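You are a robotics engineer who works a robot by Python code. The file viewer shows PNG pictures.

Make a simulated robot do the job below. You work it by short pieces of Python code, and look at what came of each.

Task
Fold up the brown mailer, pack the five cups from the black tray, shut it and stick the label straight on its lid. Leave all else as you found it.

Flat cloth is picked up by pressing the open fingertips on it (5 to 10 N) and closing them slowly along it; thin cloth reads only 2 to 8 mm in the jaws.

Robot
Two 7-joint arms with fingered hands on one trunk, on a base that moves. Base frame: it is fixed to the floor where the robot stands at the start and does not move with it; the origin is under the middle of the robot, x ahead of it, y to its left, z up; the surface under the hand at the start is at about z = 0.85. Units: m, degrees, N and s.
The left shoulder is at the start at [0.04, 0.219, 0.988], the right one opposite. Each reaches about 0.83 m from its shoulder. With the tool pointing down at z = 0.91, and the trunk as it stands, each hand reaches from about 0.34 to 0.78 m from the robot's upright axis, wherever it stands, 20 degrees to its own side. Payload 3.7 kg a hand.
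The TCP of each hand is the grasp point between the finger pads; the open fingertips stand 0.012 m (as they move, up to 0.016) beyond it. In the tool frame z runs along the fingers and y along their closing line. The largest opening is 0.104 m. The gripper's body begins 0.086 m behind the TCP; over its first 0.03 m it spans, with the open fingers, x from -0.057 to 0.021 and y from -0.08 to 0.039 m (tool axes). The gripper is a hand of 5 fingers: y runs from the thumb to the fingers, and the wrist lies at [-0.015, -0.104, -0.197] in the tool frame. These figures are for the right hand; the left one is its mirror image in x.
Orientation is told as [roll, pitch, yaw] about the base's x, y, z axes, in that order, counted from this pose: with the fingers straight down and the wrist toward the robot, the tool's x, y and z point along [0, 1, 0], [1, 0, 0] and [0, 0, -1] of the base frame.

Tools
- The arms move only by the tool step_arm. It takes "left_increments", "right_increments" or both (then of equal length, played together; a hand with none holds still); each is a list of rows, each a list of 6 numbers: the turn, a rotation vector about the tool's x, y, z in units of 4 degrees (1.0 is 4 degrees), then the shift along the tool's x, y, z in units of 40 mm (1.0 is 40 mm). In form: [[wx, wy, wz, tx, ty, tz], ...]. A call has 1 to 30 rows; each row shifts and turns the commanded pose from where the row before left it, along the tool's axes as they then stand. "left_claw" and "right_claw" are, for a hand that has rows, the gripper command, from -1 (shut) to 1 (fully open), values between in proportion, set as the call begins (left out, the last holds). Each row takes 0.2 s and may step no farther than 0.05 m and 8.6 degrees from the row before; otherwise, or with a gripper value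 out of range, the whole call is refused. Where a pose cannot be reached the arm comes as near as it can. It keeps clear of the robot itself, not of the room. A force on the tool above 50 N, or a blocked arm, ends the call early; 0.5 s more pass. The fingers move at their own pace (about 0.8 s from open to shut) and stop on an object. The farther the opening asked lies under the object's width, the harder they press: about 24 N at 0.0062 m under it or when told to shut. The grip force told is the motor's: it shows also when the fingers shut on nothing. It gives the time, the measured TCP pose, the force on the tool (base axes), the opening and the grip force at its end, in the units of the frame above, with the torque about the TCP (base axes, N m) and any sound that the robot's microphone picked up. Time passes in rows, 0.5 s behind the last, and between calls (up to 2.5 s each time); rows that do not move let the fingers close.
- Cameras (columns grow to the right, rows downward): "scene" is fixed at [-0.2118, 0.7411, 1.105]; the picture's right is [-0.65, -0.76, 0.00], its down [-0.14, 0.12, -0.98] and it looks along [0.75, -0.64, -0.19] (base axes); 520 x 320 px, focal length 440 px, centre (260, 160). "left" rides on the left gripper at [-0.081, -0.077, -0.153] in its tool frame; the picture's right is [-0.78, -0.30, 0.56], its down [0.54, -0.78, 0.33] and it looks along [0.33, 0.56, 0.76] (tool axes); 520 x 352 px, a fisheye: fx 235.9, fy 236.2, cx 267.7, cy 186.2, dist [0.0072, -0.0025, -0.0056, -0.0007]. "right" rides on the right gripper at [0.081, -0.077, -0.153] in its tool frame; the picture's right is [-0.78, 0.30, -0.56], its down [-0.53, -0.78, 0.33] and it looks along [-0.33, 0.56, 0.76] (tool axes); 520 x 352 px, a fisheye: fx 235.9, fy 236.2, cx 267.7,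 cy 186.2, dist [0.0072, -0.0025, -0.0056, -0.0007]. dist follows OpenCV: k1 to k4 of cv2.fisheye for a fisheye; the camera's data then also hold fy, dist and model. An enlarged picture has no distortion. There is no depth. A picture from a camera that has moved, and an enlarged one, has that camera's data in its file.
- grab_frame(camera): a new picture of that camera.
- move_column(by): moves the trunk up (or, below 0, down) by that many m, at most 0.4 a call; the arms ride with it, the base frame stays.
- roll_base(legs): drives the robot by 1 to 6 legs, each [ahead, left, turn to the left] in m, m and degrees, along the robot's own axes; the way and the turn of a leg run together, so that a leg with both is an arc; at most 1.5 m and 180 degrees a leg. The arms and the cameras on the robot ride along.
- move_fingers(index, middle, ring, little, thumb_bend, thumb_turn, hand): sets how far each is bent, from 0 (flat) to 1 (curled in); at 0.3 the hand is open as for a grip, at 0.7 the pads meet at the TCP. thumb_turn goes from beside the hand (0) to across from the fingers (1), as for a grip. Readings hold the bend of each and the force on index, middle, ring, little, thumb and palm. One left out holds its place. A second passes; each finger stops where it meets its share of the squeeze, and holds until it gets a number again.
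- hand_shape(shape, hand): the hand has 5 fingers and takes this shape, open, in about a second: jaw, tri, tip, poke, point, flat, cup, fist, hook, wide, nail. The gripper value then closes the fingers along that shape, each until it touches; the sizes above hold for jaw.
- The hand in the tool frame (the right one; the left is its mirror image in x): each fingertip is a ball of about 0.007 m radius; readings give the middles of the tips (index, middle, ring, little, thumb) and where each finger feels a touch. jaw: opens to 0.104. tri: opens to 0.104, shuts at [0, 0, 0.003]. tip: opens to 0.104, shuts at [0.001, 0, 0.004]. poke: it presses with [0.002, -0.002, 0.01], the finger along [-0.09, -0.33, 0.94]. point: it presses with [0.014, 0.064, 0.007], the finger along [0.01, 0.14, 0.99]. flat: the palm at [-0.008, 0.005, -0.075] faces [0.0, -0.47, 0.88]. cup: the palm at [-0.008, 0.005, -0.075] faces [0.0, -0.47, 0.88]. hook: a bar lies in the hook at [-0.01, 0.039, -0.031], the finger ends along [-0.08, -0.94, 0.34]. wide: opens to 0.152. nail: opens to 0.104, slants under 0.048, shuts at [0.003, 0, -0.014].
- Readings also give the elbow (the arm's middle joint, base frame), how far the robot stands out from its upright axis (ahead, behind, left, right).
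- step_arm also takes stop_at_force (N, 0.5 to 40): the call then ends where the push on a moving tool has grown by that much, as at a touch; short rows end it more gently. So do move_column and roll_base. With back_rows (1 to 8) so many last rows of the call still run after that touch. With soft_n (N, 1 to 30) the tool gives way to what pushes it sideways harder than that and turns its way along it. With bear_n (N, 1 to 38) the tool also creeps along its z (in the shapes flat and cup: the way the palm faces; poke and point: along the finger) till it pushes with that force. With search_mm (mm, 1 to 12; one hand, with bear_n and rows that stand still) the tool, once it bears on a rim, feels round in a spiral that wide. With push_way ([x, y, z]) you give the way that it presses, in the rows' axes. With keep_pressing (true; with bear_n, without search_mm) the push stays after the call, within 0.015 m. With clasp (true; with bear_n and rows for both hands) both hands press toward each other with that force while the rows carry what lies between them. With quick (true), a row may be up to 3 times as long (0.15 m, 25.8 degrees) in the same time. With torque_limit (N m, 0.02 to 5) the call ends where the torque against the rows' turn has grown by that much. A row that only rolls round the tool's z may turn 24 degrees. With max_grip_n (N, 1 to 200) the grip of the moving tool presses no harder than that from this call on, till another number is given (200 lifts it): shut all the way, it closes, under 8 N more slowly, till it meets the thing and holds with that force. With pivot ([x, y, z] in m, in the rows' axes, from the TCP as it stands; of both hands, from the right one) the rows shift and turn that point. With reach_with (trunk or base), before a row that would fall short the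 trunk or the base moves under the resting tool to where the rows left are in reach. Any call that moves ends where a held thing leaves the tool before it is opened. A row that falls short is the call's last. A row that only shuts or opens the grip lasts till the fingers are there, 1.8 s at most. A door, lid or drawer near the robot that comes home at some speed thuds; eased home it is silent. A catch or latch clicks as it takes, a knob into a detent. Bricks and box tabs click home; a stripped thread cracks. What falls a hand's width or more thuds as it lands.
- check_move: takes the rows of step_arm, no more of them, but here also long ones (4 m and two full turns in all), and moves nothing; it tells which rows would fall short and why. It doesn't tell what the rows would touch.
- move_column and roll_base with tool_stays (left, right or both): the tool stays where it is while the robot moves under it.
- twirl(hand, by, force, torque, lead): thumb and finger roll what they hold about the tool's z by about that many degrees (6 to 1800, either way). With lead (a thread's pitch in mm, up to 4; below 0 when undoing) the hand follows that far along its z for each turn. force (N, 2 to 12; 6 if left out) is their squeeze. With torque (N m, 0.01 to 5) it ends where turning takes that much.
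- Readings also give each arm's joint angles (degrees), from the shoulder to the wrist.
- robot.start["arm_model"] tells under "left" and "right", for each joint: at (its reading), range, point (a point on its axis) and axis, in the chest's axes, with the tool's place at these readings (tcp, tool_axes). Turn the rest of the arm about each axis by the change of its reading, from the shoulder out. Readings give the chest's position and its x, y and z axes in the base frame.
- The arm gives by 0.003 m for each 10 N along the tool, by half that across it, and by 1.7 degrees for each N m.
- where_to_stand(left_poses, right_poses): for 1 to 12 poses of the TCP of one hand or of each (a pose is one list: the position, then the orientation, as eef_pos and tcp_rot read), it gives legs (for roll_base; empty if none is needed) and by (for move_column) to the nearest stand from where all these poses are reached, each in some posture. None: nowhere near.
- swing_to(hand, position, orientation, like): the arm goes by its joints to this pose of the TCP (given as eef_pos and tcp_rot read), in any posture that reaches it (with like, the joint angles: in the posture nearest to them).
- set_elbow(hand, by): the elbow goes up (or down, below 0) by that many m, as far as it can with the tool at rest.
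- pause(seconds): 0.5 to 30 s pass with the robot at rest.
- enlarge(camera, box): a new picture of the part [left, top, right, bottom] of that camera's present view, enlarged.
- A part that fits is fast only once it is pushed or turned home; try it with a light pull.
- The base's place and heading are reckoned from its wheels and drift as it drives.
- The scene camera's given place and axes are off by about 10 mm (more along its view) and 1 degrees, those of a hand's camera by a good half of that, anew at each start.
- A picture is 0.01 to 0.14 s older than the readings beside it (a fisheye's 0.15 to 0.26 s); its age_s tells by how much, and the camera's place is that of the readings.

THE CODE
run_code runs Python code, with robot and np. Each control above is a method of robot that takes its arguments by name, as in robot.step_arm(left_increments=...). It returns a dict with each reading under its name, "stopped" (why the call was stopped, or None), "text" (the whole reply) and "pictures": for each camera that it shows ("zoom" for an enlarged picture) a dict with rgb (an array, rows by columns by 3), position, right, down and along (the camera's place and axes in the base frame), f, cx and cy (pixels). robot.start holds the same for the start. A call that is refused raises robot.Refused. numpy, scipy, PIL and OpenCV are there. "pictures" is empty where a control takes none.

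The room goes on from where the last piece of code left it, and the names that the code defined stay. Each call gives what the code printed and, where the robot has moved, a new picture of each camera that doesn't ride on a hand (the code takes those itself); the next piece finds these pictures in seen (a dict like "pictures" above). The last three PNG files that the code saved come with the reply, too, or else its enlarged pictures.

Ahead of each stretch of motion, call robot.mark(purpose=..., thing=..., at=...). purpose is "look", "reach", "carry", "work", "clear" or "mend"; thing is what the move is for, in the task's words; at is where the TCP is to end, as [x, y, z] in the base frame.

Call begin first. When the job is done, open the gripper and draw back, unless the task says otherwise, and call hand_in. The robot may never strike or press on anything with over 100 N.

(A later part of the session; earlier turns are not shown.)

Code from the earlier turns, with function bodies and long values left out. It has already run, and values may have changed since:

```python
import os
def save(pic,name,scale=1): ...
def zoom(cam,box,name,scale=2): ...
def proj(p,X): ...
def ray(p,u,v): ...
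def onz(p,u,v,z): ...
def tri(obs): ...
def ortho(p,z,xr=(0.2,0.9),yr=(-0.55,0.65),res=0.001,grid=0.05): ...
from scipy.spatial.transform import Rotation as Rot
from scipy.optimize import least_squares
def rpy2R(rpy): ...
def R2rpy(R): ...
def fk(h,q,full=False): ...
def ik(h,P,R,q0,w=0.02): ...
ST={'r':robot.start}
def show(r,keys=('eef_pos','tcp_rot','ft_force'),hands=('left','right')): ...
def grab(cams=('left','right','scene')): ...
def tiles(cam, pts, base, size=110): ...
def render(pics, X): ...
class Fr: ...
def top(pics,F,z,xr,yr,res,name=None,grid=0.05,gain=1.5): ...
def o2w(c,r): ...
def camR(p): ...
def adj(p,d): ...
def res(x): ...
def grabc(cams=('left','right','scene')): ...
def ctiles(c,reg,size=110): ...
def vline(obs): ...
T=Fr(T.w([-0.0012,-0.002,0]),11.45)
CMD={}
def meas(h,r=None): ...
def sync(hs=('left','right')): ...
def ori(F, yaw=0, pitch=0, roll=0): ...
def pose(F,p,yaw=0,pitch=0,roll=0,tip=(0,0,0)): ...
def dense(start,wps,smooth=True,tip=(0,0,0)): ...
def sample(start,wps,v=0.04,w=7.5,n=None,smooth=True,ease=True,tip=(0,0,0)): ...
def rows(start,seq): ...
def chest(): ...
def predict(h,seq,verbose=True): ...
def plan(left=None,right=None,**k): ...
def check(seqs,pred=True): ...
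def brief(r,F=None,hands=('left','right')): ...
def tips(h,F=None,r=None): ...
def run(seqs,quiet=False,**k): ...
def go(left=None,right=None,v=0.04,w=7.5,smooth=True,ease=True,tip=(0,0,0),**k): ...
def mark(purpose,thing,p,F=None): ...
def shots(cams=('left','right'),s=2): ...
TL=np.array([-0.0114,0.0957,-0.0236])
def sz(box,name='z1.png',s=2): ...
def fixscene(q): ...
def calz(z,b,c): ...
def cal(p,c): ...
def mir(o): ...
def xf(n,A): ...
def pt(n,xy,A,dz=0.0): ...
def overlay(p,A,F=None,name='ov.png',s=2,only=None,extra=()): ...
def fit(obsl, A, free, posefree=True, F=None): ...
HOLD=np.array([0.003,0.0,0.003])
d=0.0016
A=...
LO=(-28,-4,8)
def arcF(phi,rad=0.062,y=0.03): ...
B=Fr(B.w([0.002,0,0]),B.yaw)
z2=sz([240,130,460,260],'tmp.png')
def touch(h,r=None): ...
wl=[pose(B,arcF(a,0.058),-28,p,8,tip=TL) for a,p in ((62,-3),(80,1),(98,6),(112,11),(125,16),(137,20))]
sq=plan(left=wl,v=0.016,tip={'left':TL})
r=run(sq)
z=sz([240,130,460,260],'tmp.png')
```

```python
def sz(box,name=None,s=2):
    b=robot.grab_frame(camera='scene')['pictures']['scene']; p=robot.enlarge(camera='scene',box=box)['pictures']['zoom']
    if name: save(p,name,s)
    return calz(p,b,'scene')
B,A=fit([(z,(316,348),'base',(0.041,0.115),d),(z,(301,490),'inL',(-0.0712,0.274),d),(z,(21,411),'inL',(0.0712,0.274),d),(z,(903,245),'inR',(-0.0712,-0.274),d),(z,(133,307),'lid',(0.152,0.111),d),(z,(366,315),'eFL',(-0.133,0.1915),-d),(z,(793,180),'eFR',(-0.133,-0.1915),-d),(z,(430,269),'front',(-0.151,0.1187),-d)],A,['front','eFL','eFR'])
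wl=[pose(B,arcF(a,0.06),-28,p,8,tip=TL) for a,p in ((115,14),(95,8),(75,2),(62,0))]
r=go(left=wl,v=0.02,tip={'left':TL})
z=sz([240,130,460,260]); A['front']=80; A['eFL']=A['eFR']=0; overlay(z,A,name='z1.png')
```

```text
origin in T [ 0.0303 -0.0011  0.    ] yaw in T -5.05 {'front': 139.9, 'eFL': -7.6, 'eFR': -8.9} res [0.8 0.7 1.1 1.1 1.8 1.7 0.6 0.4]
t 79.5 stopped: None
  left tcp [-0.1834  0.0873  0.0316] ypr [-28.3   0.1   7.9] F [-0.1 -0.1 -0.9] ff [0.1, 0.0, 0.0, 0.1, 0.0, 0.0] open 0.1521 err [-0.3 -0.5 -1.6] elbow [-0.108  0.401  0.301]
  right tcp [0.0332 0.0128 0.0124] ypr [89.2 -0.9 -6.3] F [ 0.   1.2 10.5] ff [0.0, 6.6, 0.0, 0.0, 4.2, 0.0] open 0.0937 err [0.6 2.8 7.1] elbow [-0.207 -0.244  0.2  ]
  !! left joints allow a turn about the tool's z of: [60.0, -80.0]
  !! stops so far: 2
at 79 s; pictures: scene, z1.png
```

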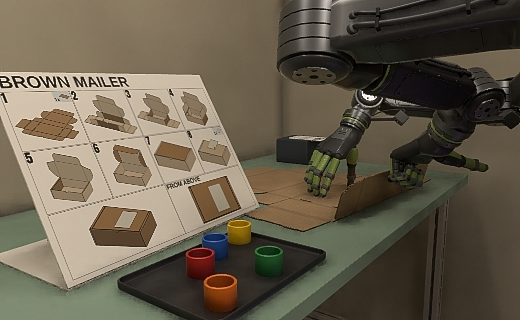

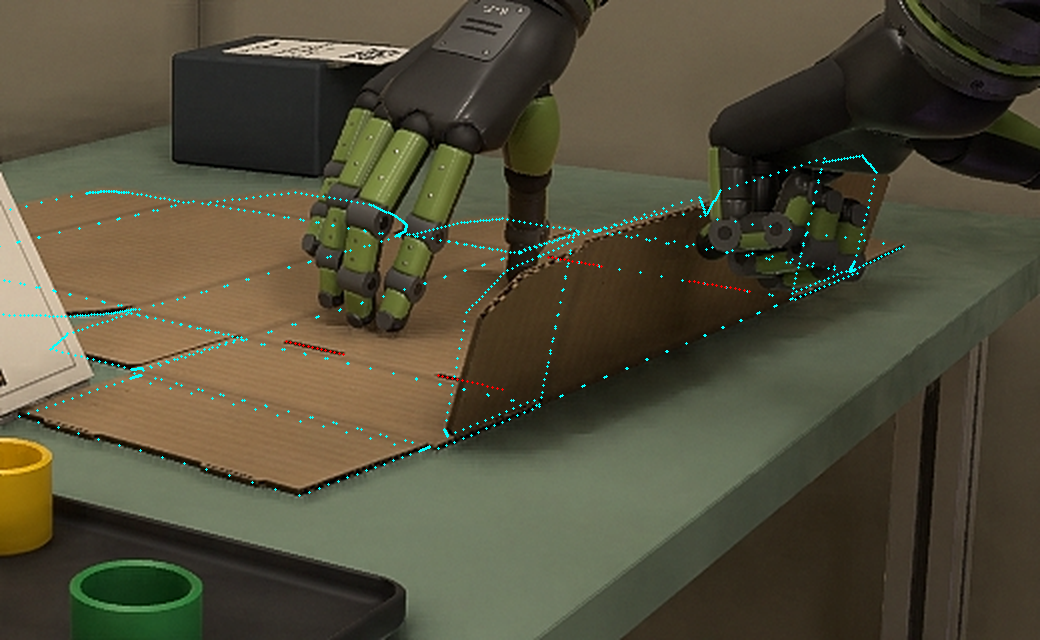

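```python
B,A=fit([(z,(316,348),'base',(0.041,0.115),d),(z,(301,490),'inL',(-0.0712,0.274),d),(z,(21,411),'inL',(0.0712,0.274),d),(z,(903,245),'inR',(-0.0712,-0.274),d),(z,(133,307),'lid',(0.152,0.111),d),(z,(477,318),'eFL',(-0.133,0.1915),0),(z,(888,176),'eFR',(-0.133,-0.1915),0),(z,(583,240),'front',(-0.151,0.1187),0)],A,['front'])
TR=TL*np.array([-1,1,1])
B3=Fr(T.w([-0.028,0.0,0]),T.yaw-6)
def arcB(th,rad,off,y): 
    t=np.radians(th); return [0.0772+rad*np.cos(t)+off*np.sin(t),y,0.002+rad*np.sin(t)-off*np.cos(t)]
for yaw0 in (75,85,95):
    wr=[pose(B3,[0.1,-0.12,0.12],yaw0,5,tip=TR),pose(B3,[0.155,-0.15,0.012],yaw0,6,tip=TR),pose(B3,[0.15,-0.105,0.009],yaw0,6,tip=TR)]
    wr+=[pose(B3,arcB(th,0.07,0.01,-0.1),yw,0,tip=TR) for th,yw in ((40,yaw0),(70,92),(90,98),(120,98),(145,95))]
    sq=sample(CMD['right'],wr,tip=TR)
    o=predict('right',sq); print([ (round(x[1],3),int(x[0][3]),int(x[0][5])) for x in o])
```

```text
origin in T [ 0.0298 -0.0006  0.    ] yaw in T -5.07 {'front': 75.5} res [0.6 0.8 1.2 1.1 1.8 0.6 1.4 1.5]
right n 18 max err 0.0000 0.0 q end [ 57.  51. -55.  71. 105. -84. -81.] elbow [-0.282  -0.3343  0.2282] wrist [ 0.0098 -0.3027  0.2241] min y elbow/wrist -0.340 -0.342
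[(np.float64(0.0), 74, -67), (np.float64(0.0), 78, -69), (np.float64(0.0), 80, -72), (np.float64(0.0), 80, -75), (np.float64(0.0), 80, -77), (np.float64(0.0), 77, -80), (np.float64(0.0), 72, -83), (np.float64(0.0), 62, -82), (np.float64(0.0), 52, -81), (np.float64(0.0), 40, -80), (np.float64(0.0), 39, -77), (np.float64(0.0), 49, -75), (np.float64(0.0), 50, -79), (np.float64(0.0), 43, -85), (np.float64(0.0), 39, -90), (np.float64(0.0), 50, -91), (np.float64(0.0), 65, -87), (np.float64(0.0), 70, -84)]
right n 17 max err 0.0041 1.3 q end [ 58.  51. -57.  71. 106. -83. -81.] elbow [-0.2818 -0.3358  0.2322] wrist [ 0.0098 -0.3027  0.2241] min y elbow/wrist -0.336 -0.344
[(np.float64(0.0), 74, -67), (np.float64(0.0), 76, -70), (np.float64(0.0), 77, -73), (np.float64(0.0), 77, -77), (np.float64(0.0), 74, -80), (np.float64(0.0), 70, -84), (np.float64(0.0), 62, -88), (np.float64(0.0), 51, -89), (np.float64(0.0), 38, -88), (np.float64(0.0), 10, -88), (np.float64(0.004), 7, -84), (np.float64(0.0), 21, -83), (np.float64(0.0), 34, -85), (np.float64(0.0), 39, -90), (np.float64(0.0), 51, -91), (np.float64(0.0), 66, -86), (np.float64(0.0), 70, -83)]
right n 17 max err 0.0163 5.2 q end [ 61.  52. -62.  71. 109. -81. -82.] elbow [-0.281  -0.339   0.2417] wrist [ 0.0098 -0.3027  0.2241] min y elbow/wrist -0.339 -0.333
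[(np.float64(0.0), 73, -67), (np.float64(0.0), 75, -71), (np.float64(0.0), 75, -75), (np.float64(0.0), 73, -79), (np.float64(0.0), 69, -84), (np.float64(0.0), 62, -89), (np.float64(0.0), 50, -94), (np.float64(0.0), 32, -96), (np.float64(0.003), 7, -94), (np.float64(0.013), 7, -88), (np.float64(0.016), 7, -85), (np.float64(0.011), 7, -85), (np.float64(0.002), 7, -91), (np.float64(0.0), 39, -89), (np.float64(0.0), 51, -89), (np.float64(0.0), 66, -84), (np.float64(0.0), 70, -81)]
at 79 s; pictures: none, as the robot has not moved
```

```python
A['eFL']=A['eFR']=0
B3=Fr(T.w([-0.028,0.012,0]),T.yaw-6)
def onF(rad,y,th=None):
    t=np.radians(A['front'] if th is None else th); return np.array([-0.0772-rad*np.cos(t),y,0.0018+rad*np.sin(t)])
mark('reach','brown mailer front wall',onF(0.05,0.03))
r=robot.hand_shape(shape='jaw',hand='left'); ST['r']=r
sq=plan(left=[pose(B,[-0.165,0.07,0.1],-15,-5),pose(B,onF(0.125,0.035),0,-12),pose(B,onF(0.09,0.03),0,-14)],right=[pose(B,[0.036,0.005,0.045],90,0),pose(B,[0.04,-0.12,0.13],82,3),pose(B,[0.06,-0.23,0.13],78,5)])
check(sq)
r=run(sq,left_claw=-0.3)
r=robot.move_fingers(hand='right',index=0.0,middle=1,ring=1,little=1,thumb_bend=0.8,thumb_turn=0.1); ST['r']=r
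print(r['right_fingertips'],r['right_bend'])
P=grabc(('left',)); overlay(P['left'],A,name='left.png')
```

```text
every row is in reach
left fingertips at the last pose, as now bent (base frame): [[0.345, -0.022, 0.95], [0.343, -0.005, 0.949], [0.341, 0.011, 0.952], [0.331, 0.026, 0.97], [0.23, -0.03, 0.922]]
right fingertips at the last pose, as now bent (base frame): [[0.471, -0.205, 0.972], [0.488, -0.206, 0.971], [0.505, -0.207, 0.975], [0.52, -0.21, 0.994], [0.465, -0.321, 0.984]]
left n 9 max err 0.0000 0.0 q end [  86.    5. -102.  115.   33. -100.  111.] elbow [-0.1049  0.3338  0.3064] wrist [-0.2141  0.0662  0.255 ] min y elbow/wrist 0.334 0.066
right n 9 max err 0.0000 0.0 q end [ 75.  44. -57.  55.  98. -90. -68.] elbow [-0.2308 -0.3109  0.2842] wrist [ 0.0579 -0.3224  0.3356] min y elbow/wrist -0.311 -0.322
t 84.9 stopped: None
  left tcp [-0.0983  0.03    0.0876] ypr [ -0.2 -14.1   0.1] F [0.  0.3 0.5] ff [0.1, 0.0, 0.0, 0.0, 0.0, 0.0] open 0.0374 err [ 1.5 -0.  -1.3] elbow [-0.106  0.339  0.305]
  right tcp [ 0.0585 -0.2318  0.1315] ypr [77.9  5.  -0.2] F [-0.3 -1.   0.1] ff [0.1, 0.0, 0.1, 0.0, 0.0, 0.0] open 0.0968 err [-1.5 -1.8  1.5] elbow [-0.237 -0.316  0.284]
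  !! left joints allow a turn about the tool's z of: [80.0, -70.0]
  !! right joints allow a turn about the tool's z of: [220.0, -30.0]
  !! stops so far: 2
[[0.0098, 0.0772, -0.0062], [-0.01, 0.0131, -0.0009], [-0.028, 0.0127, -0.001], [-0.044, 0.0144, -0.0103], [0.028, 0.0092, -0.0075]] [0.16, 0.69, 0.67, 0.64, 0.83, 0.84]
at 86 s; pictures: scene, left.png
```

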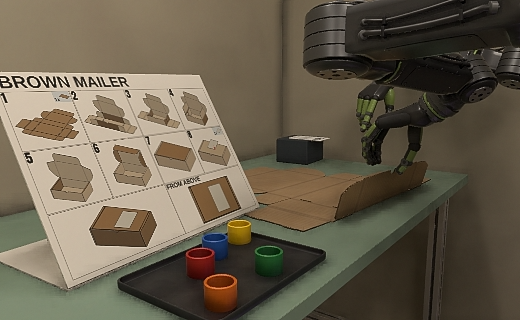

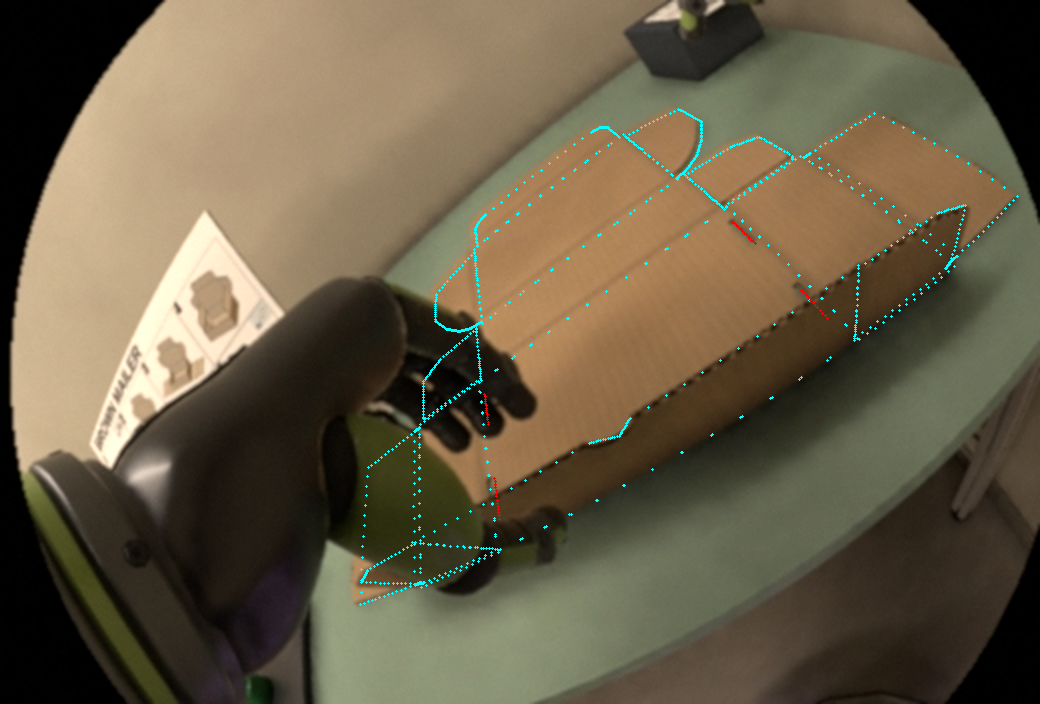

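```python
r=go(left=[pose(B,onF(0.05,0.03),0,-14)],v=0.02)
r=robot.step_arm(left_increments=[[0]*6],left_claw=-1,max_grip_n=12); brief(r,hands=('left',)); print(r['left_grip_force'],touch('left'))
mark('carry','brown mailer',onF(0.05,0.03)+[0.006,0,0.105],B3)
g=onF(0.05,0.03)
r=go(left=[pose(B,g+[-0.012,0.002,0.012],0,-13),pose(B3,g+[0.008,0,0.05],0,-8),pose(B3,g+[0.006,0,0.105],0,-2)],v=0.025)
print(r['right_fingertips'],r['right_bend'])
z=sz([240,110,480,260],'z1.png'); P=shots()
```

```text
t 87.2 stopped: None
  left tcp [-0.0877  0.0299  0.05  ] ypr [ -0.3 -14.1   0.1] F [ 0.6 -0.6  0.1] ff [0.0, 0.1, 0.0, 0.1, 0.0, 0.0] open 0.0374 err [ 2.  -0.1 -0.2] elbow [-0.105  0.333  0.288]
  right tcp [ 0.0585 -0.2312  0.1308] ypr [77.9  5.  -0.3] F [-0.4  0.9  0.2] ff [0.0, 0.0, 0.0, 0.1, 0.1, 0.0] open 0.0651 err [-1.5 -1.2  0.8] elbow [-0.236 -0.315  0.281]
  !! left joints allow a turn about the tool's z of: [100.0, -70.0]
  !! stops so far: 2
t 89.3 stopped: None
  left tcp [-0.0878  0.03    0.0501] ypr [ -0.4 -14.2   0.1] F [ 0.2 -0.2  0.3] ff [6.3, 1.8, 3.1, 0.1, 11.3, 0.1] open 0.0001 err [ 1.9  0.  -0.1] elbow [-0.105  0.333  0.288]
  !! left joints allow a turn about the tool's z of: [100.0, -70.0]
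  !! stops so far: 2
11.7 [[-0.0892, 0.0251, 0.046], [-0.088, 0.0411, 0.0459], [-0.0901, 0.0567, 0.0479], None, [-0.0914, 0.0303, 0.0458]]
t 91.2 stopped: None
  left tcp [-0.1403  0.038   0.1555] ypr [-1.2 -2.2  0.3] F [ 0.2  0.5 -0.5] ff [10.0, 0.8, 1.9, 0.0, 12.7, 0.0] open 0.0001 err [ 1.6 -0.8  0.3] elbow [-0.101  0.347  0.366]
  right tcp [ 0.0587 -0.2318  0.1307] ypr [77.9  5.1 -0.2] F [ 0.3  0.9 -0.2] ff [0.0, 0.1, 0.0, 0.1, 0.0, 0.1] open 0.0759 err [-1.3 -1.8  0.7] elbow [-0.234 -0.314  0.285]
  !! left joints allow a turn about the tool's z of: [260.0, -80.0]
  !! stops so far: 2
[[0.0124, 0.096, -0.0237], [-0.0086, -0.0069, -0.0576], [-0.0252, -0.0095, -0.0634], [-0.0336, -0.0147, -0.0617], [0.0569, 0.0169, -0.027]] [0.0, 1.0, 1.0, 0.96, 0.88, 0.52]
at 91 s; pictures: scene, z1.png, left.png, right.png
```

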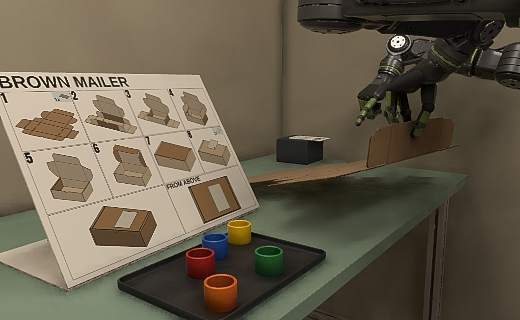

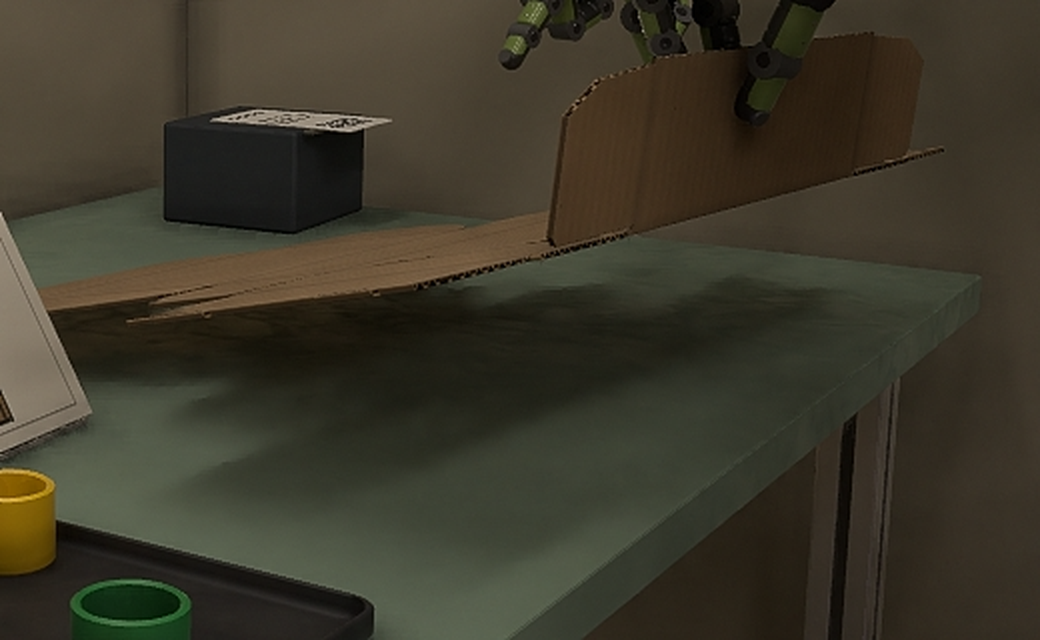

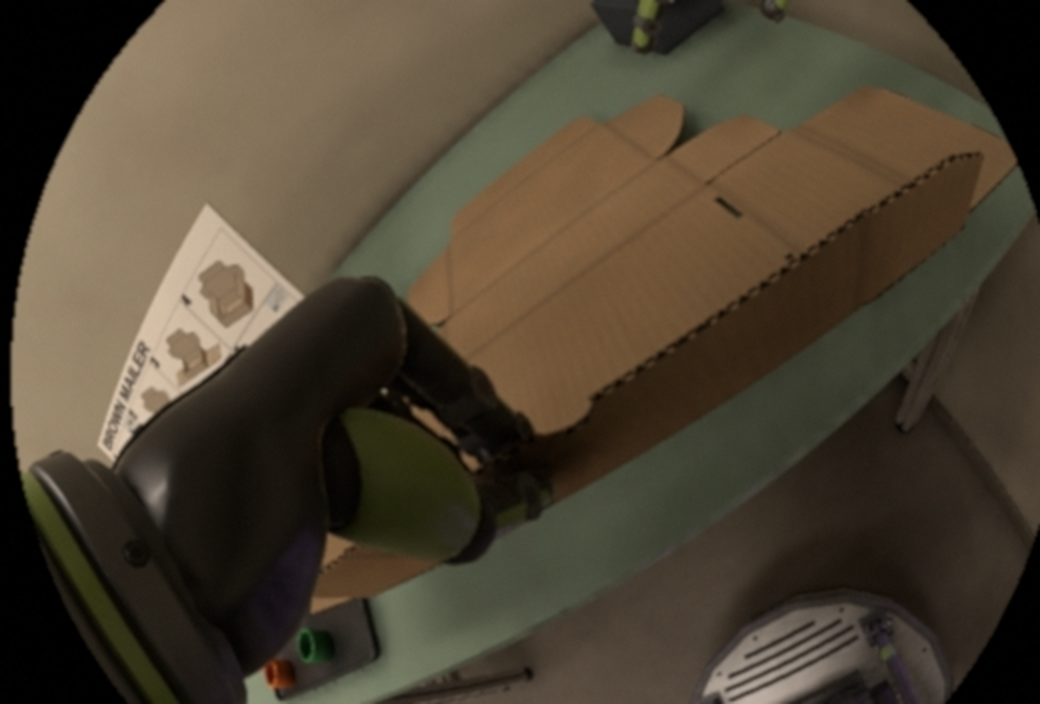

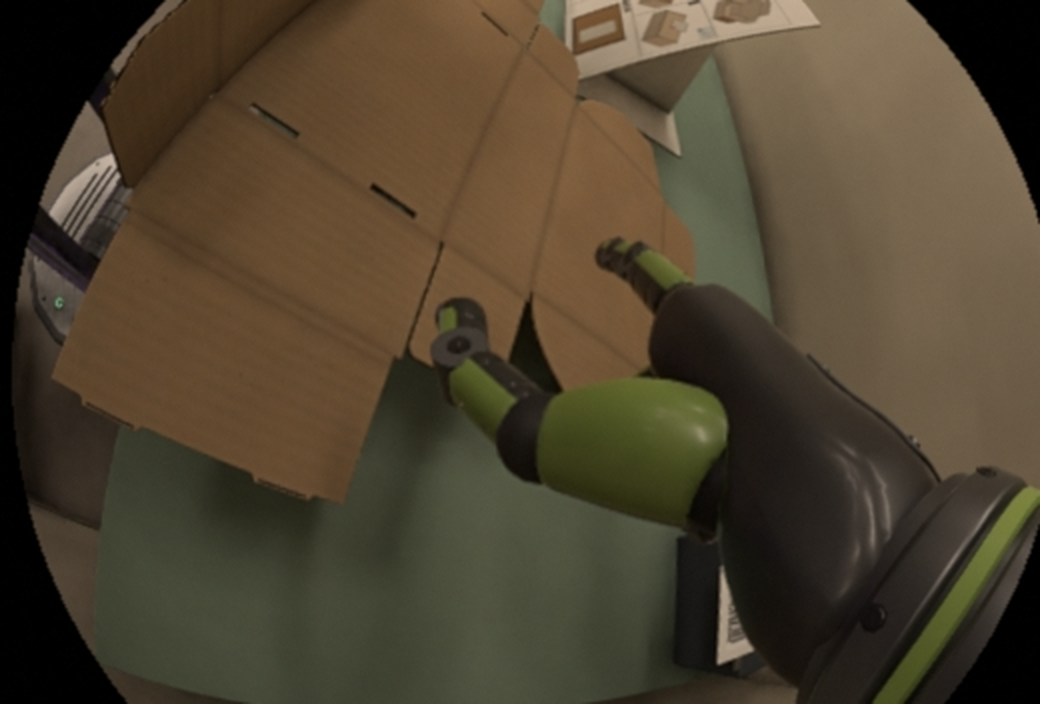

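```python
def tr2(a,b,c=None,F=None):
    o=[(P['left'],a[0]/2,a[1]/2),(P['right'],b[0]/2,b[1]/2)]
    X,e=tri(o); return np.round((F or B).l(X),4),e
for n,a,b in [('notch',(661,157),(531,294)),('cBR',(709,183),(442,243)),('wing back corner',(879,87),(344,503)),('slotBR',(729,207),(393,200)),('ear top',(981,152),(103,104))]: print(n,tr2(a,b,F=B3))
r=robot.hand_shape(shape='point',hand='right'); print(r['right_fingertips'],r['right_bend'])
r=robot.move_fingers(hand='right',index=0.0); ST['r']=r; print(r['right_fingertips'],r['right_bend'])
P=shots(('right',))
```

```text
notch (array([ 0.1367, -0.1088,  0.0527]), [0.0003, 0.0003])
cBR (array([ 0.0663, -0.1165,  0.0679]), [0.0006, 0.0006])
wing back corner (array([ 0.0578, -0.273 ,  0.0667]), [0.0054, 0.0054])
slotBR (array([ 0.0292, -0.1119,  0.0778]), [0.0004, 0.0004])
ear top (array([-0.0906, -0.1902,  0.1612]), [0.0006, 0.0006])
[[0.0144, 0.0646, 0.0], [-0.0097, -0.0066, -0.0555], [-0.0254, -0.0102, -0.0597], [-0.037, -0.0112, -0.0612], [0.0179, 0.033, -0.027]] [0.28, 0.98, 0.98, 0.96, 0.99, 0.62]
[[0.0122, 0.0949, -0.0229], [-0.0092, -0.0071, -0.0576], [-0.0242, -0.01, -0.0621], [-0.0367, -0.0095, -0.0665], [0.0181, 0.0295, -0.0266]] [0.01, 1.0, 0.99, 0.99, 0.98, 0.87]
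at 94 s; pictures: scene, right.png
```

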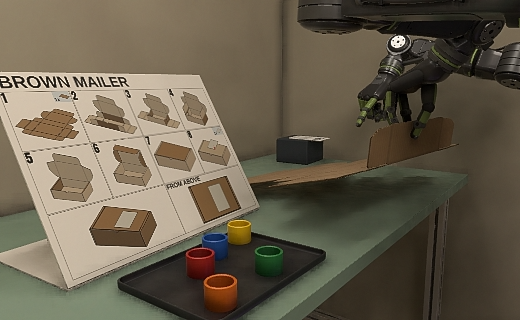

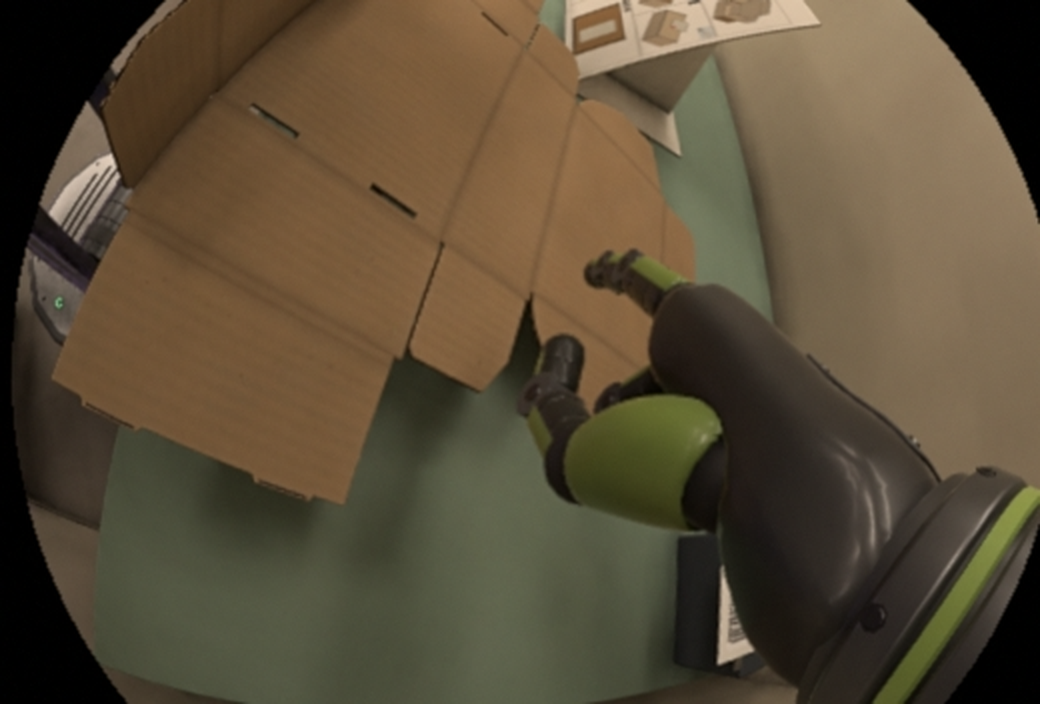

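```python
TR=np.array([0.0123,0.0957,-0.0236])
mark('reach','brown mailer back wall',[0.155,-0.2,0.0],B3)
wr=[pose(B3,[0.135,-0.158,0.105],84,4,tip=TR),pose(B3,[0.147,-0.152,0.062],86,3,tip=TR),pose(B3,[0.145,-0.128,0.031],87,1,tip=TR),pose(B3,[0.143,-0.106,0.023],87,0,tip=TR)]
sq=plan(right=wr,v=0.018,tip=TR); check(sq)
```

```text
every row is in reach
right fingertips at the last pose, as now bent (base frame): [[0.48, -0.134, 0.873], [0.505, -0.235, 0.907], [0.521, -0.237, 0.912], [0.533, -0.237, 0.916], [0.477, -0.199, 0.877]]
right n 11 max err 0.0009 0.3 q end [ 71.  25. -58.  19. 100. -85. -99.] elbow [-0.1774 -0.2279  0.2529] wrist [ 0.0987 -0.3103  0.1967] min y elbow/wrist -0.310 -0.349
at 94 s; pictures: scene
```

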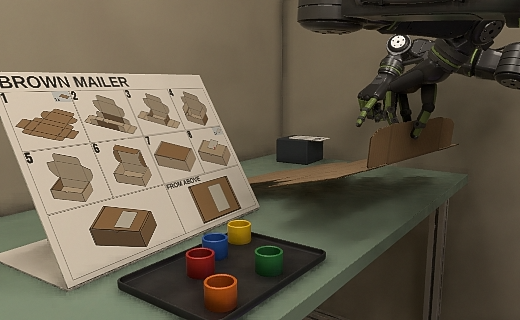

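```python
r=run(sq); print(tips('right',B3),touch('right'),r['right_joint angles'],r['stands out'])
z=sz([240,110,480,260],'z1.png'); P=shots()
```

```text
t 96.6 stopped: None
  left tcp [-0.1408  0.0384  0.1556] ypr [-1.3 -2.2  0.2] F [-2.3  2.2  0.2] ff [8.5, 1.5, 2.5, 0.1, 14.0, 0.0] open 0.0001 err [ 1.1 -0.4  0.4] elbow [-0.106  0.349  0.364]
  right tcp [ 0.0886 -0.199  -0.0015] ypr [86.2  0.4 -0.1] F [ 1.4 -1.8 -1.6] ff [2.9, 0.0, 0.1, 0.1, 0.1, 0.0] open 0.0515 err [ 0.2 -1.8 -0.9] elbow [-0.182 -0.236  0.249]
  !! right joints allow a turn about the tool's z of: [200.0, 0.0]
  !! stops so far: 2
[[ 0.1443 -0.1073  0.0223]
 [ 0.1593 -0.2111  0.0562]
 [ 0.1741 -0.2147  0.0607]
 [ 0.1866 -0.2148  0.0651]
 [ 0.1339 -0.1734  0.0249]] [[0.0795, -0.1185, 0.043], None, None, None, None] [70.6, 27.3, -59.3, 23.1, 100.5, -84.9, -96.4] [0.663, 0.327, 0.3, 0.461]
at 97 s; pictures: scene, z1.png, left.png, right.png
```

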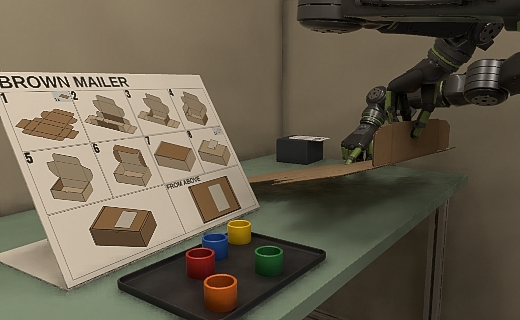

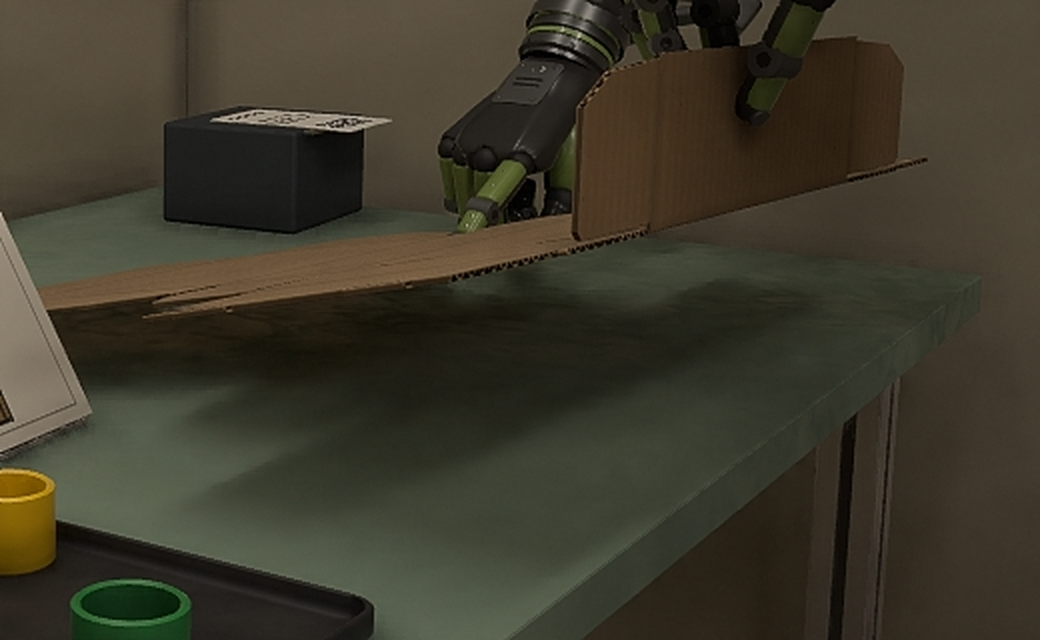

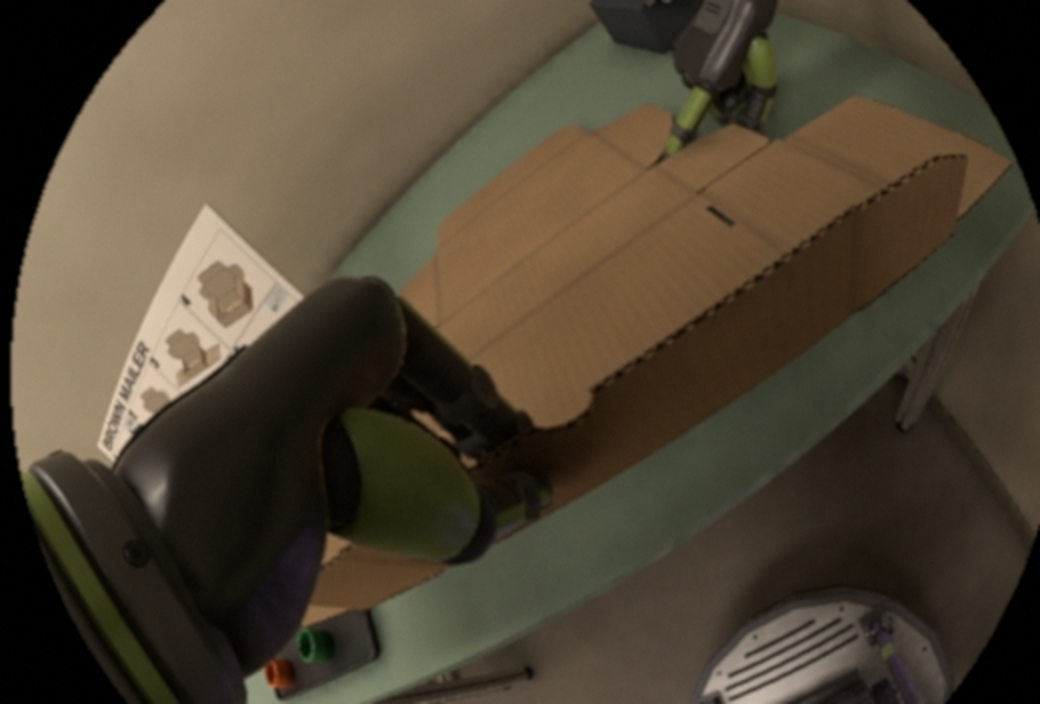

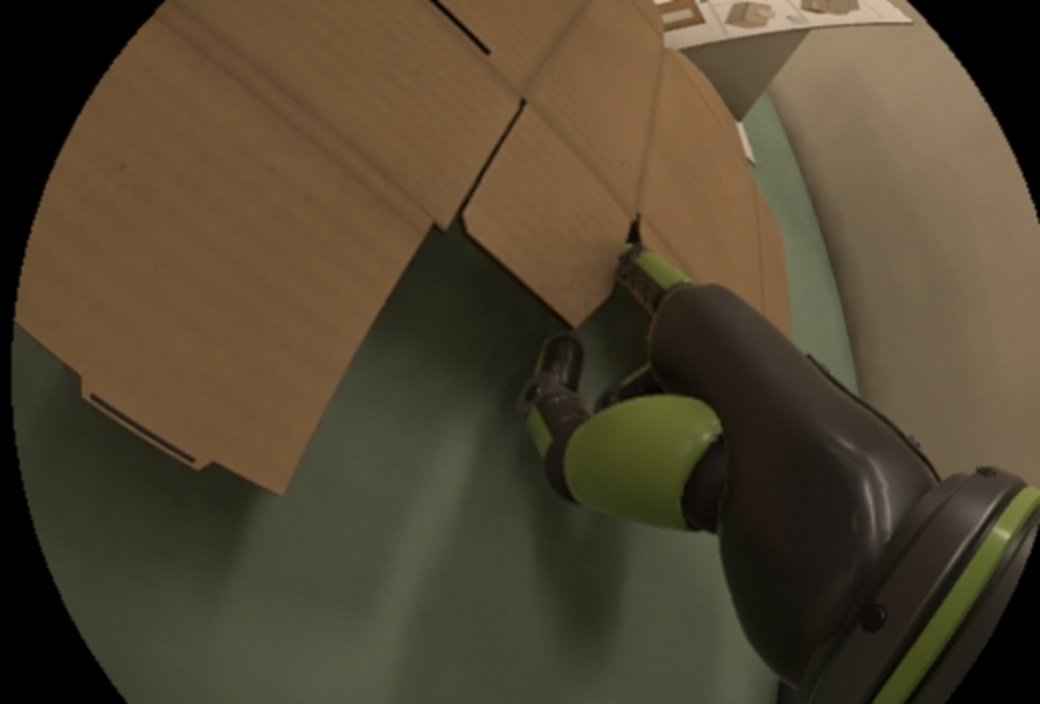

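```python
mark('carry','brown mailer',g+[-0.006,0,0],B3)
sq=plan(left=[pose(B3,g+[-0.002,0,0.055],1,-9),pose(B3,g+[-0.004,0,0.001],1.5,-17)],right=[pose(B3,[0.142,-0.102,0.032],83,-8,tip=TR),pose(B3,[0.141,-0.092,0.04],80,-15,tip=TR)],v=0.018,tip={'right':TR}); check(sq)
r=run(sq); print(tips('right',B3)[0],touch('right'))
z=sz([240,110,480,260],'z1.png'); P=shots()
```

```text
every row is in reach
left fingertips at the last pose, as now bent (base frame): [[0.238, -0.025, 0.898], [0.235, -0.008, 0.899], [0.231, 0.009, 0.902], [0.227, 0.023, 0.913], [0.224, -0.02, 0.895]]
right fingertips at the last pose, as now bent (base frame): [[0.477, -0.12, 0.891], [0.489, -0.229, 0.896], [0.504, -0.234, 0.9], [0.516, -0.236, 0.904], [0.465, -0.183, 0.876]]
left n 7 max err 0.0000 0.0 q end [  85.   -1. -113.  122.   30. -107.  126.] elbow [-0.1065  0.3024  0.2997] wrist [-0.274   0.0789  0.2093] min y elbow/wrist 0.302 0.077
right n 7 max err 0.0000 0.0 q end [ 60.  34. -50.  35. 111. -79. -93.] elbow [-0.2187 -0.2678  0.2094] wrist [ 0.063  -0.3308  0.156 ] min y elbow/wrist -0.268 -0.331
t 98.5 stopped: None
  left tcp [-0.1519  0.0409  0.0529] ypr [  0.2 -16.8  -0. ] F [-6.4  5.5  7.4] ff [8.5, 1.6, 1.5, 2.2, 19.1, 0.0] open 0.0001 err [0.  2.  1.7] elbow [-0.106  0.304  0.305]
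  right tcp [ 0.0769 -0.1761 -0.0047] ypr [ 78.  -15.5   0.5] F [ 6.3 -3.3  0.8] ff [11.0, 0.1, 0.0, 0.0, 0.1, 0.0] open 0.0485 err [ 0.4 -2.1  2.9] elbow [-0.225 -0.27   0.21 ]
  !! left joints allow a turn about the tool's z of: [170.0, -50.0]
  !! right joints allow a turn about the tool's z of: [210.0, -10.0]
  !! stops so far: 2
[ 0.1418 -0.0965  0.0404] [[0.0744, -0.1131, 0.0561], None, None, None, None]
at 98 s; pictures: scene, z1.png, left.png, right.png
```

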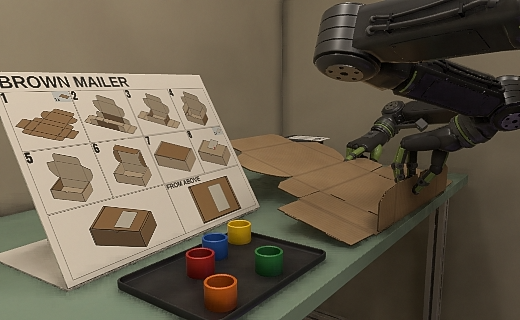

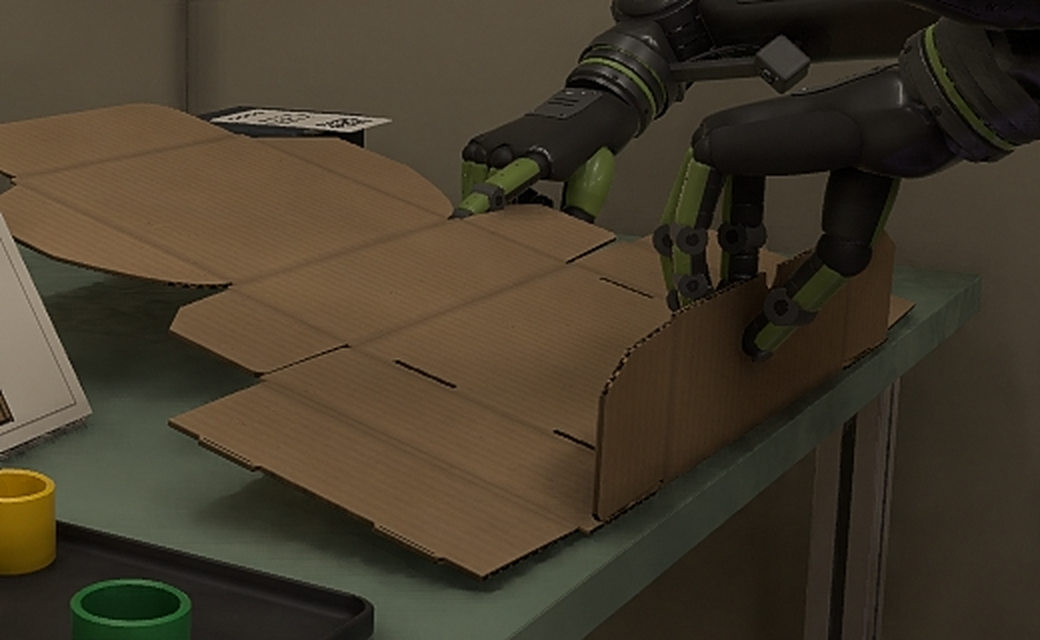

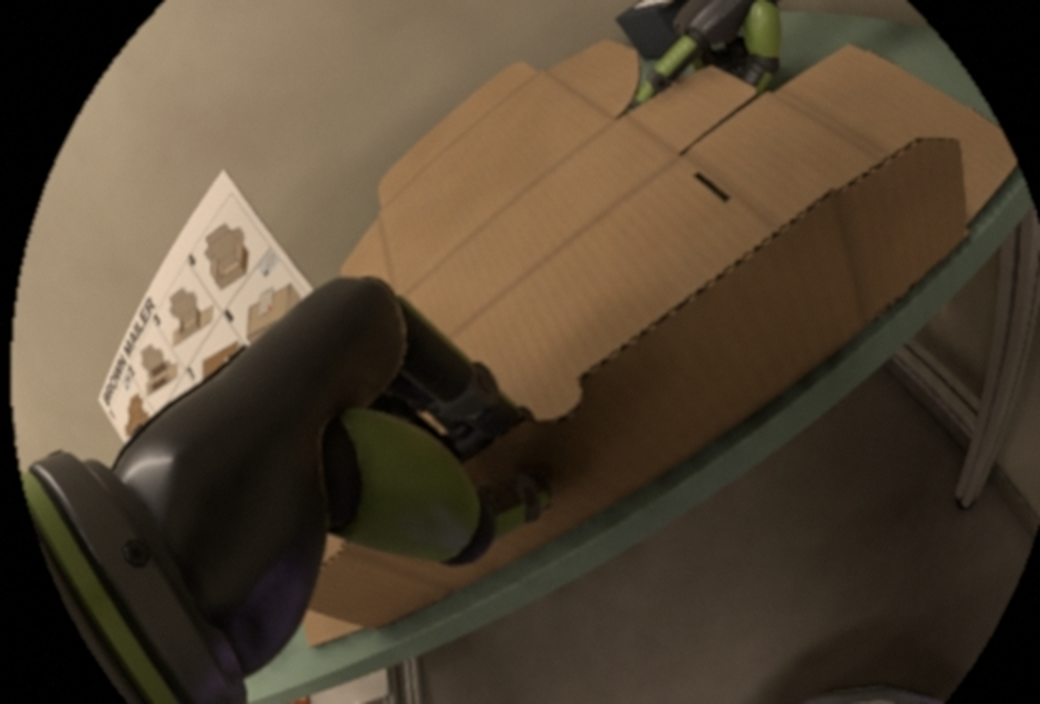

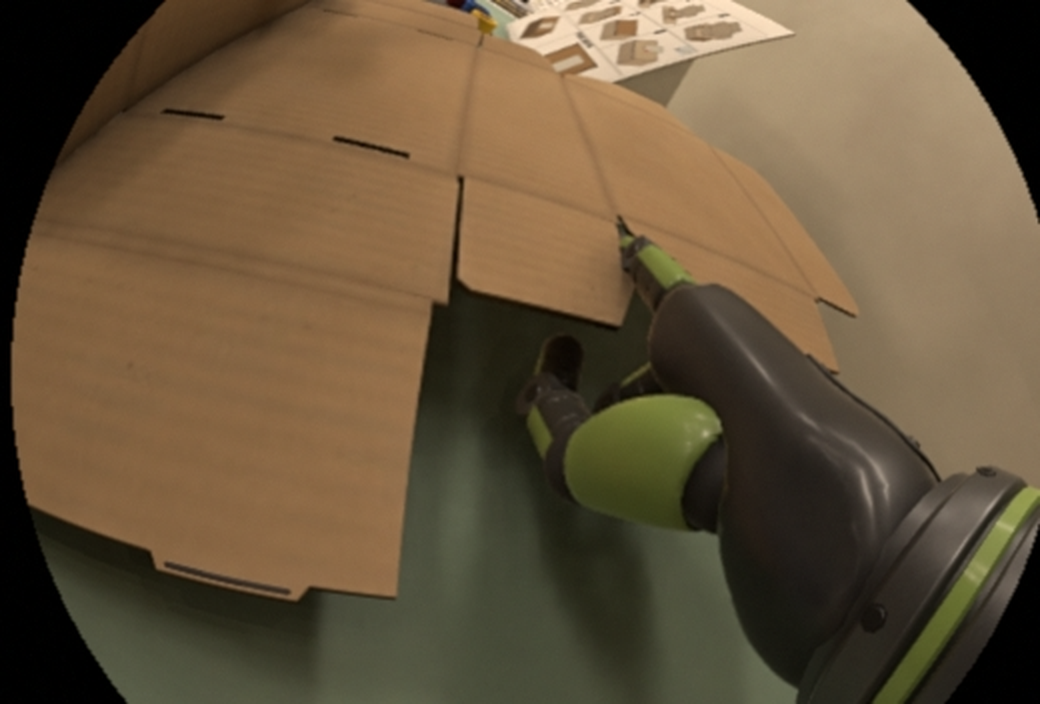

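```python
class Fr6(Fr):
    def __init__(s,o,R): s.o=np.array(o,float); s.R=R; s.yaw=np.degrees(np.arctan2(R[1,0],R[0,0]))
def fit6(obsl,A,free,F):
    def mk(x):
        G=Fr6(F.w(x[:3]),F.R@Rot.from_euler('ZYX',x[3:6],degrees=True).as_matrix()); AA=dict(A); AA.update(dict(zip(free,x[6:]))); return G,AA
    def f(x):
        G,AA=mk(x); r=[]
        for p,uv,n,xy,dz in obsl:
            X=G.w(pt(n,xy,AA,dz)); w=ray(p,(uv[0]+.5)/2-.5,(uv[1]+.5)/2-.5); dd=X-p['position']; r+=list((dd-w*(dd@w))*1000)
        return np.r_[r,(x[6:]-np.array([A.get(k,0) for k in free]))*1e-3]
    s=least_squares(f,np.r_[np.zeros(6),[A.get(k,0) for k in free]],x_scale=[.01]*3+[1]*(3+len(free)))
    G,AA=mk(s.x); print('origin in T',T.l(G.o),'ypr in T',np.round(Rot.from_matrix(T.R.T@G.R).as_euler('ZYX',degrees=True),1),{k:round(float(AA[k]),1) for k in free},'res',np.round(np.linalg.norm(s.fun[:3*len(obsl)].reshape(-1,3),axis=1),1))
    return G,AA
pl,pr=P['left'],P['right']
ob=[(z,(425,374),'base',(0.041,0.115),d),(z,(626,287),'base',(0.041,-0.115),d),(z,(484,575),'inL',(-0.0712,0.274),d),(z,(168,420),'inL',(0.0712,0.274),d),(z,(230,284),'lid',(0.152,0.111),d),(z,(605,392),'eFL',(-0.133,0.1915),0),
(pl,(712,186),'base',(0.041,-0.115),d),(pl,(618,117),'lid',(0.152,-0.111),d),(pl,(850,44),'inR',(0.0712,-0.274),d),(pl,(958,140),'eFR',(-0.133,-0.1915),0),(pl,(609,40),'dustR',(0.273,-0.1755),d),
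(pr,(371,147),'base',(0.041,-0.115),d),(pr,(193,113),'base',(-0.041,-0.115),d),(pr,(619,216),'lid',(0.152,-0.111),d),(pr,(397,596),'inR',(0.0712,-0.274),d),(pr,(620,324),'eBR',(0.133,-0.1915),d),(pr,(858,314),'tuck',(0.36,-0.104),d)][:-1]
G,AA=fit6(ob,A,['front','back','lid','eBR','outL','outR'],B3)
print('tip in blank',tips('right',G)[0],'left tcp',G.l(meas('left')[0]),'touch',G.l(B.w(touch('right')[0])))
print('front corners',T.l(G.w([[-0.0772,0.12,0],[-0.0772,-0.12,0]])))
overlay(pr,AA,F=G,name='right.png')
```

```text
origin in T [-0.0487  0.0248  0.0196] ypr in T [ -0.9 -13.   -0.5] {'front': 98.6, 'back': 3.2, 'lid': -1.6, 'eBR': 3.1, 'outL': 1.7, 'outR': 0.6} res [0.3 2.1 1.5 0.  3.5 1.7 0.4 2.2 0.7 2.3 0.8 1.6 0.8 2.  2.1 0.1]
tip in blank [ 0.1543 -0.1211 -0.0154] left tcp [-0.0604  0.0273  0.0483] touch [ 0.1493 -0.1424  0.0016]
front corners [[-0.1217  0.146   0.0012]
 [-0.126  -0.094   0.0032]]
at 98 s; pictures: right.png
```

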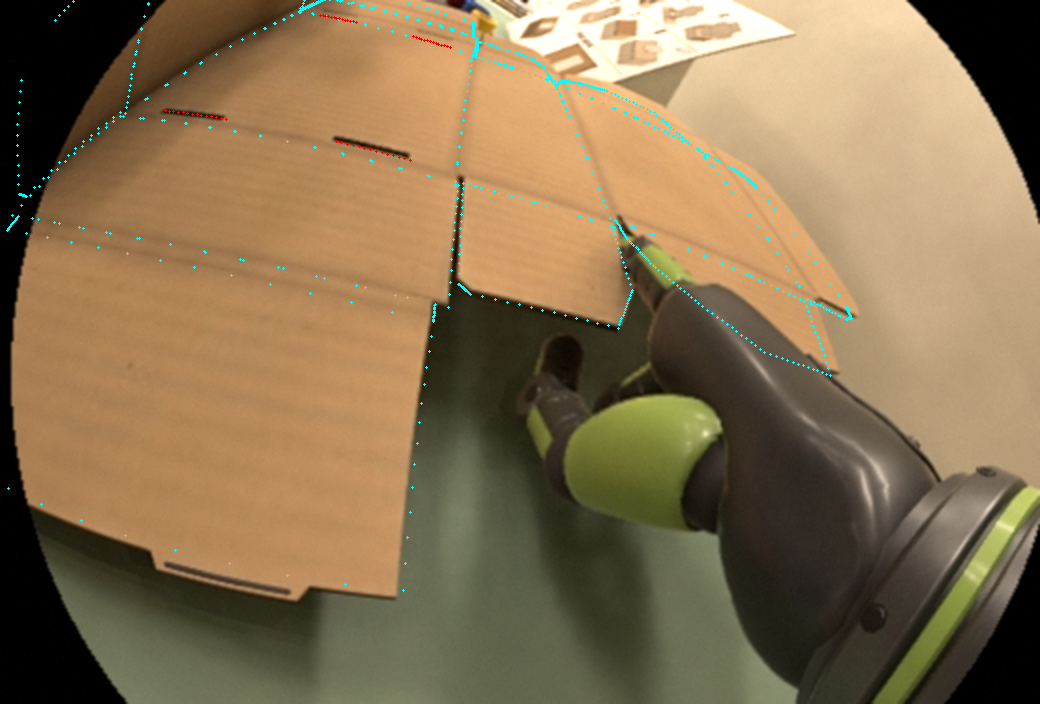

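```python
def shift(h,dv,F=None):
    P_,R_=CMD[h]; return (P_+(F or T).R@np.array(dv,float),R_)
mark('clear','brown mailer front wall',[-0.075,0.04,0.13],B3)
r=go(left=[shift('left',[0,0,0.002])],right=[shift('right',[0.004,0.002,0])],v=0.004)
r=robot.step_arm(left_increments=[[0]*6],left_claw=0.7); brief(r,T)
B4=Fr(T.w([-0.047,0.025,0]),T.yaw-1)
r=go(left=[pose(B4,[-0.098,0.03,0.1],-3,-12),pose(B4,[-0.095,0.02,0.135],-15,10)],v=0.025)
r=robot.move_fingers(hand='left',index=0,middle=0,ring=1,little=1,thumb_bend=1.0,thumb_turn=0.87); brief(r,T); print(r['left_fingertips'],r['left_bend'])
z=sz([240,110,480,260],'z1.png'); P=shots()
```

```text
t 99.4 stopped: None
  left tcp [-0.1523  0.0398  0.0541] ypr [  0.2 -16.8  -0. ] F [-5.8  5.6  2.2] ff [8.1, 1.4, 0.9, 1.5, 16.3, 0.0] open 0.0001 err [-0.4  0.9  0.9] elbow [-0.108  0.308  0.304]
  right tcp [ 0.0807 -0.1733 -0.0055] ypr [ 78.4 -15.5   0.4] F [ 5.3 -4.6  0.9] ff [8.8, 0.0, 0.0, 0.0, 0.1, 0.0] open 0.0532 err [ 0.3 -1.6  2.1] elbow [-0.214 -0.264  0.212]
  !! left joints allow a turn about the tool's z of: [170.0, -50.0]
  !! right joints allow a turn about the tool's z of: [210.0, 0.0]
  !! stops so far: 2
t 101.1 stopped: None
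  left tcp [-0.1164  0.0502  0.0537] ypr [ -4.8 -17.2   0. ] F [ 0.2  0.5 -0.1] ff [0.1, 0.0, 0.1, 0.1, 0.1, 0.0] open 0.0866 err [ 1.6 -1.4  0.5] elbow [-0.107  0.303  0.304]
  right tcp [ 0.093  -0.1788 -0.0071] ypr [ 74.1 -15.   -0.2] F [-0.1  0.2 -1. ] ff [0.9, 0.1, 0.0, 0.0, 0.0, 0.0] open 0.0521 err [-1.7 -0.2  0.5] elbow [-0.22  -0.269  0.211]
  !! left joints allow a turn about the tool's z of: [170.0, -50.0]
  !! stops so far: 2
t 103.8 stopped: None
  left tcp [-0.1733  0.0313  0.1343] ypr [-11.1   9.8   0.4] F [ 0.7 -0.3  0.1] ff [0.0, 0.0, 0.0, 0.1, 0.1, 0.0] open 0.0861 err [ 1.6 -0.6 -0.7] elbow [-0.104  0.353  0.36 ]
  right tcp [ 0.0786 -0.1719 -0.0072] ypr [ 79.2 -14.9  -0.2] F [0.  0.9 0.6] ff [0.6, 0.1, 0.0, 0.1, 0.0, 0.0] open 0.0504 err [-1.7 -0.3  0.4] elbow [-0.217 -0.26   0.21 ]
  !! left joints allow a turn about the tool's z of: [240.0, -100.0]
  !! stops so far: 2
t 105.1 stopped: None
  left tcp [-0.14    0.0458  0.1343] ypr [-16.2   9.8   0.4] F [1.5 0.4 0.6] ff [0.1, 0.0, 0.0, 0.0, 0.0, 0.1] open 0.0557 err [ 1.7 -0.8 -0.7] elbow [-0.104  0.353  0.36 ]
  right tcp [ 0.0929 -0.1788 -0.0072] ypr [ 74.1 -14.9  -0.2] F [-0.  -0.5 -0.9] ff [0.6, 0.1, 0.0, 0.0, 0.1, 0.1] open 0.047 err [-1.8 -0.2  0.4] elbow [-0.217 -0.26   0.21 ]
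  !! stops so far: 2
[[-0.0093, 0.0758, -0.0069], [0.0108, 0.0817, -0.0038], [0.0288, 0.0226, -0.0012], [0.0467, 0.0272, -0.0093], [-0.017, 0.0065, -0.0087]] [0.18, 0.17, 0.58, 0.53, 0.87, 0.93]
at 106 s; pictures: scene, z1.png, left.png, right.png
```

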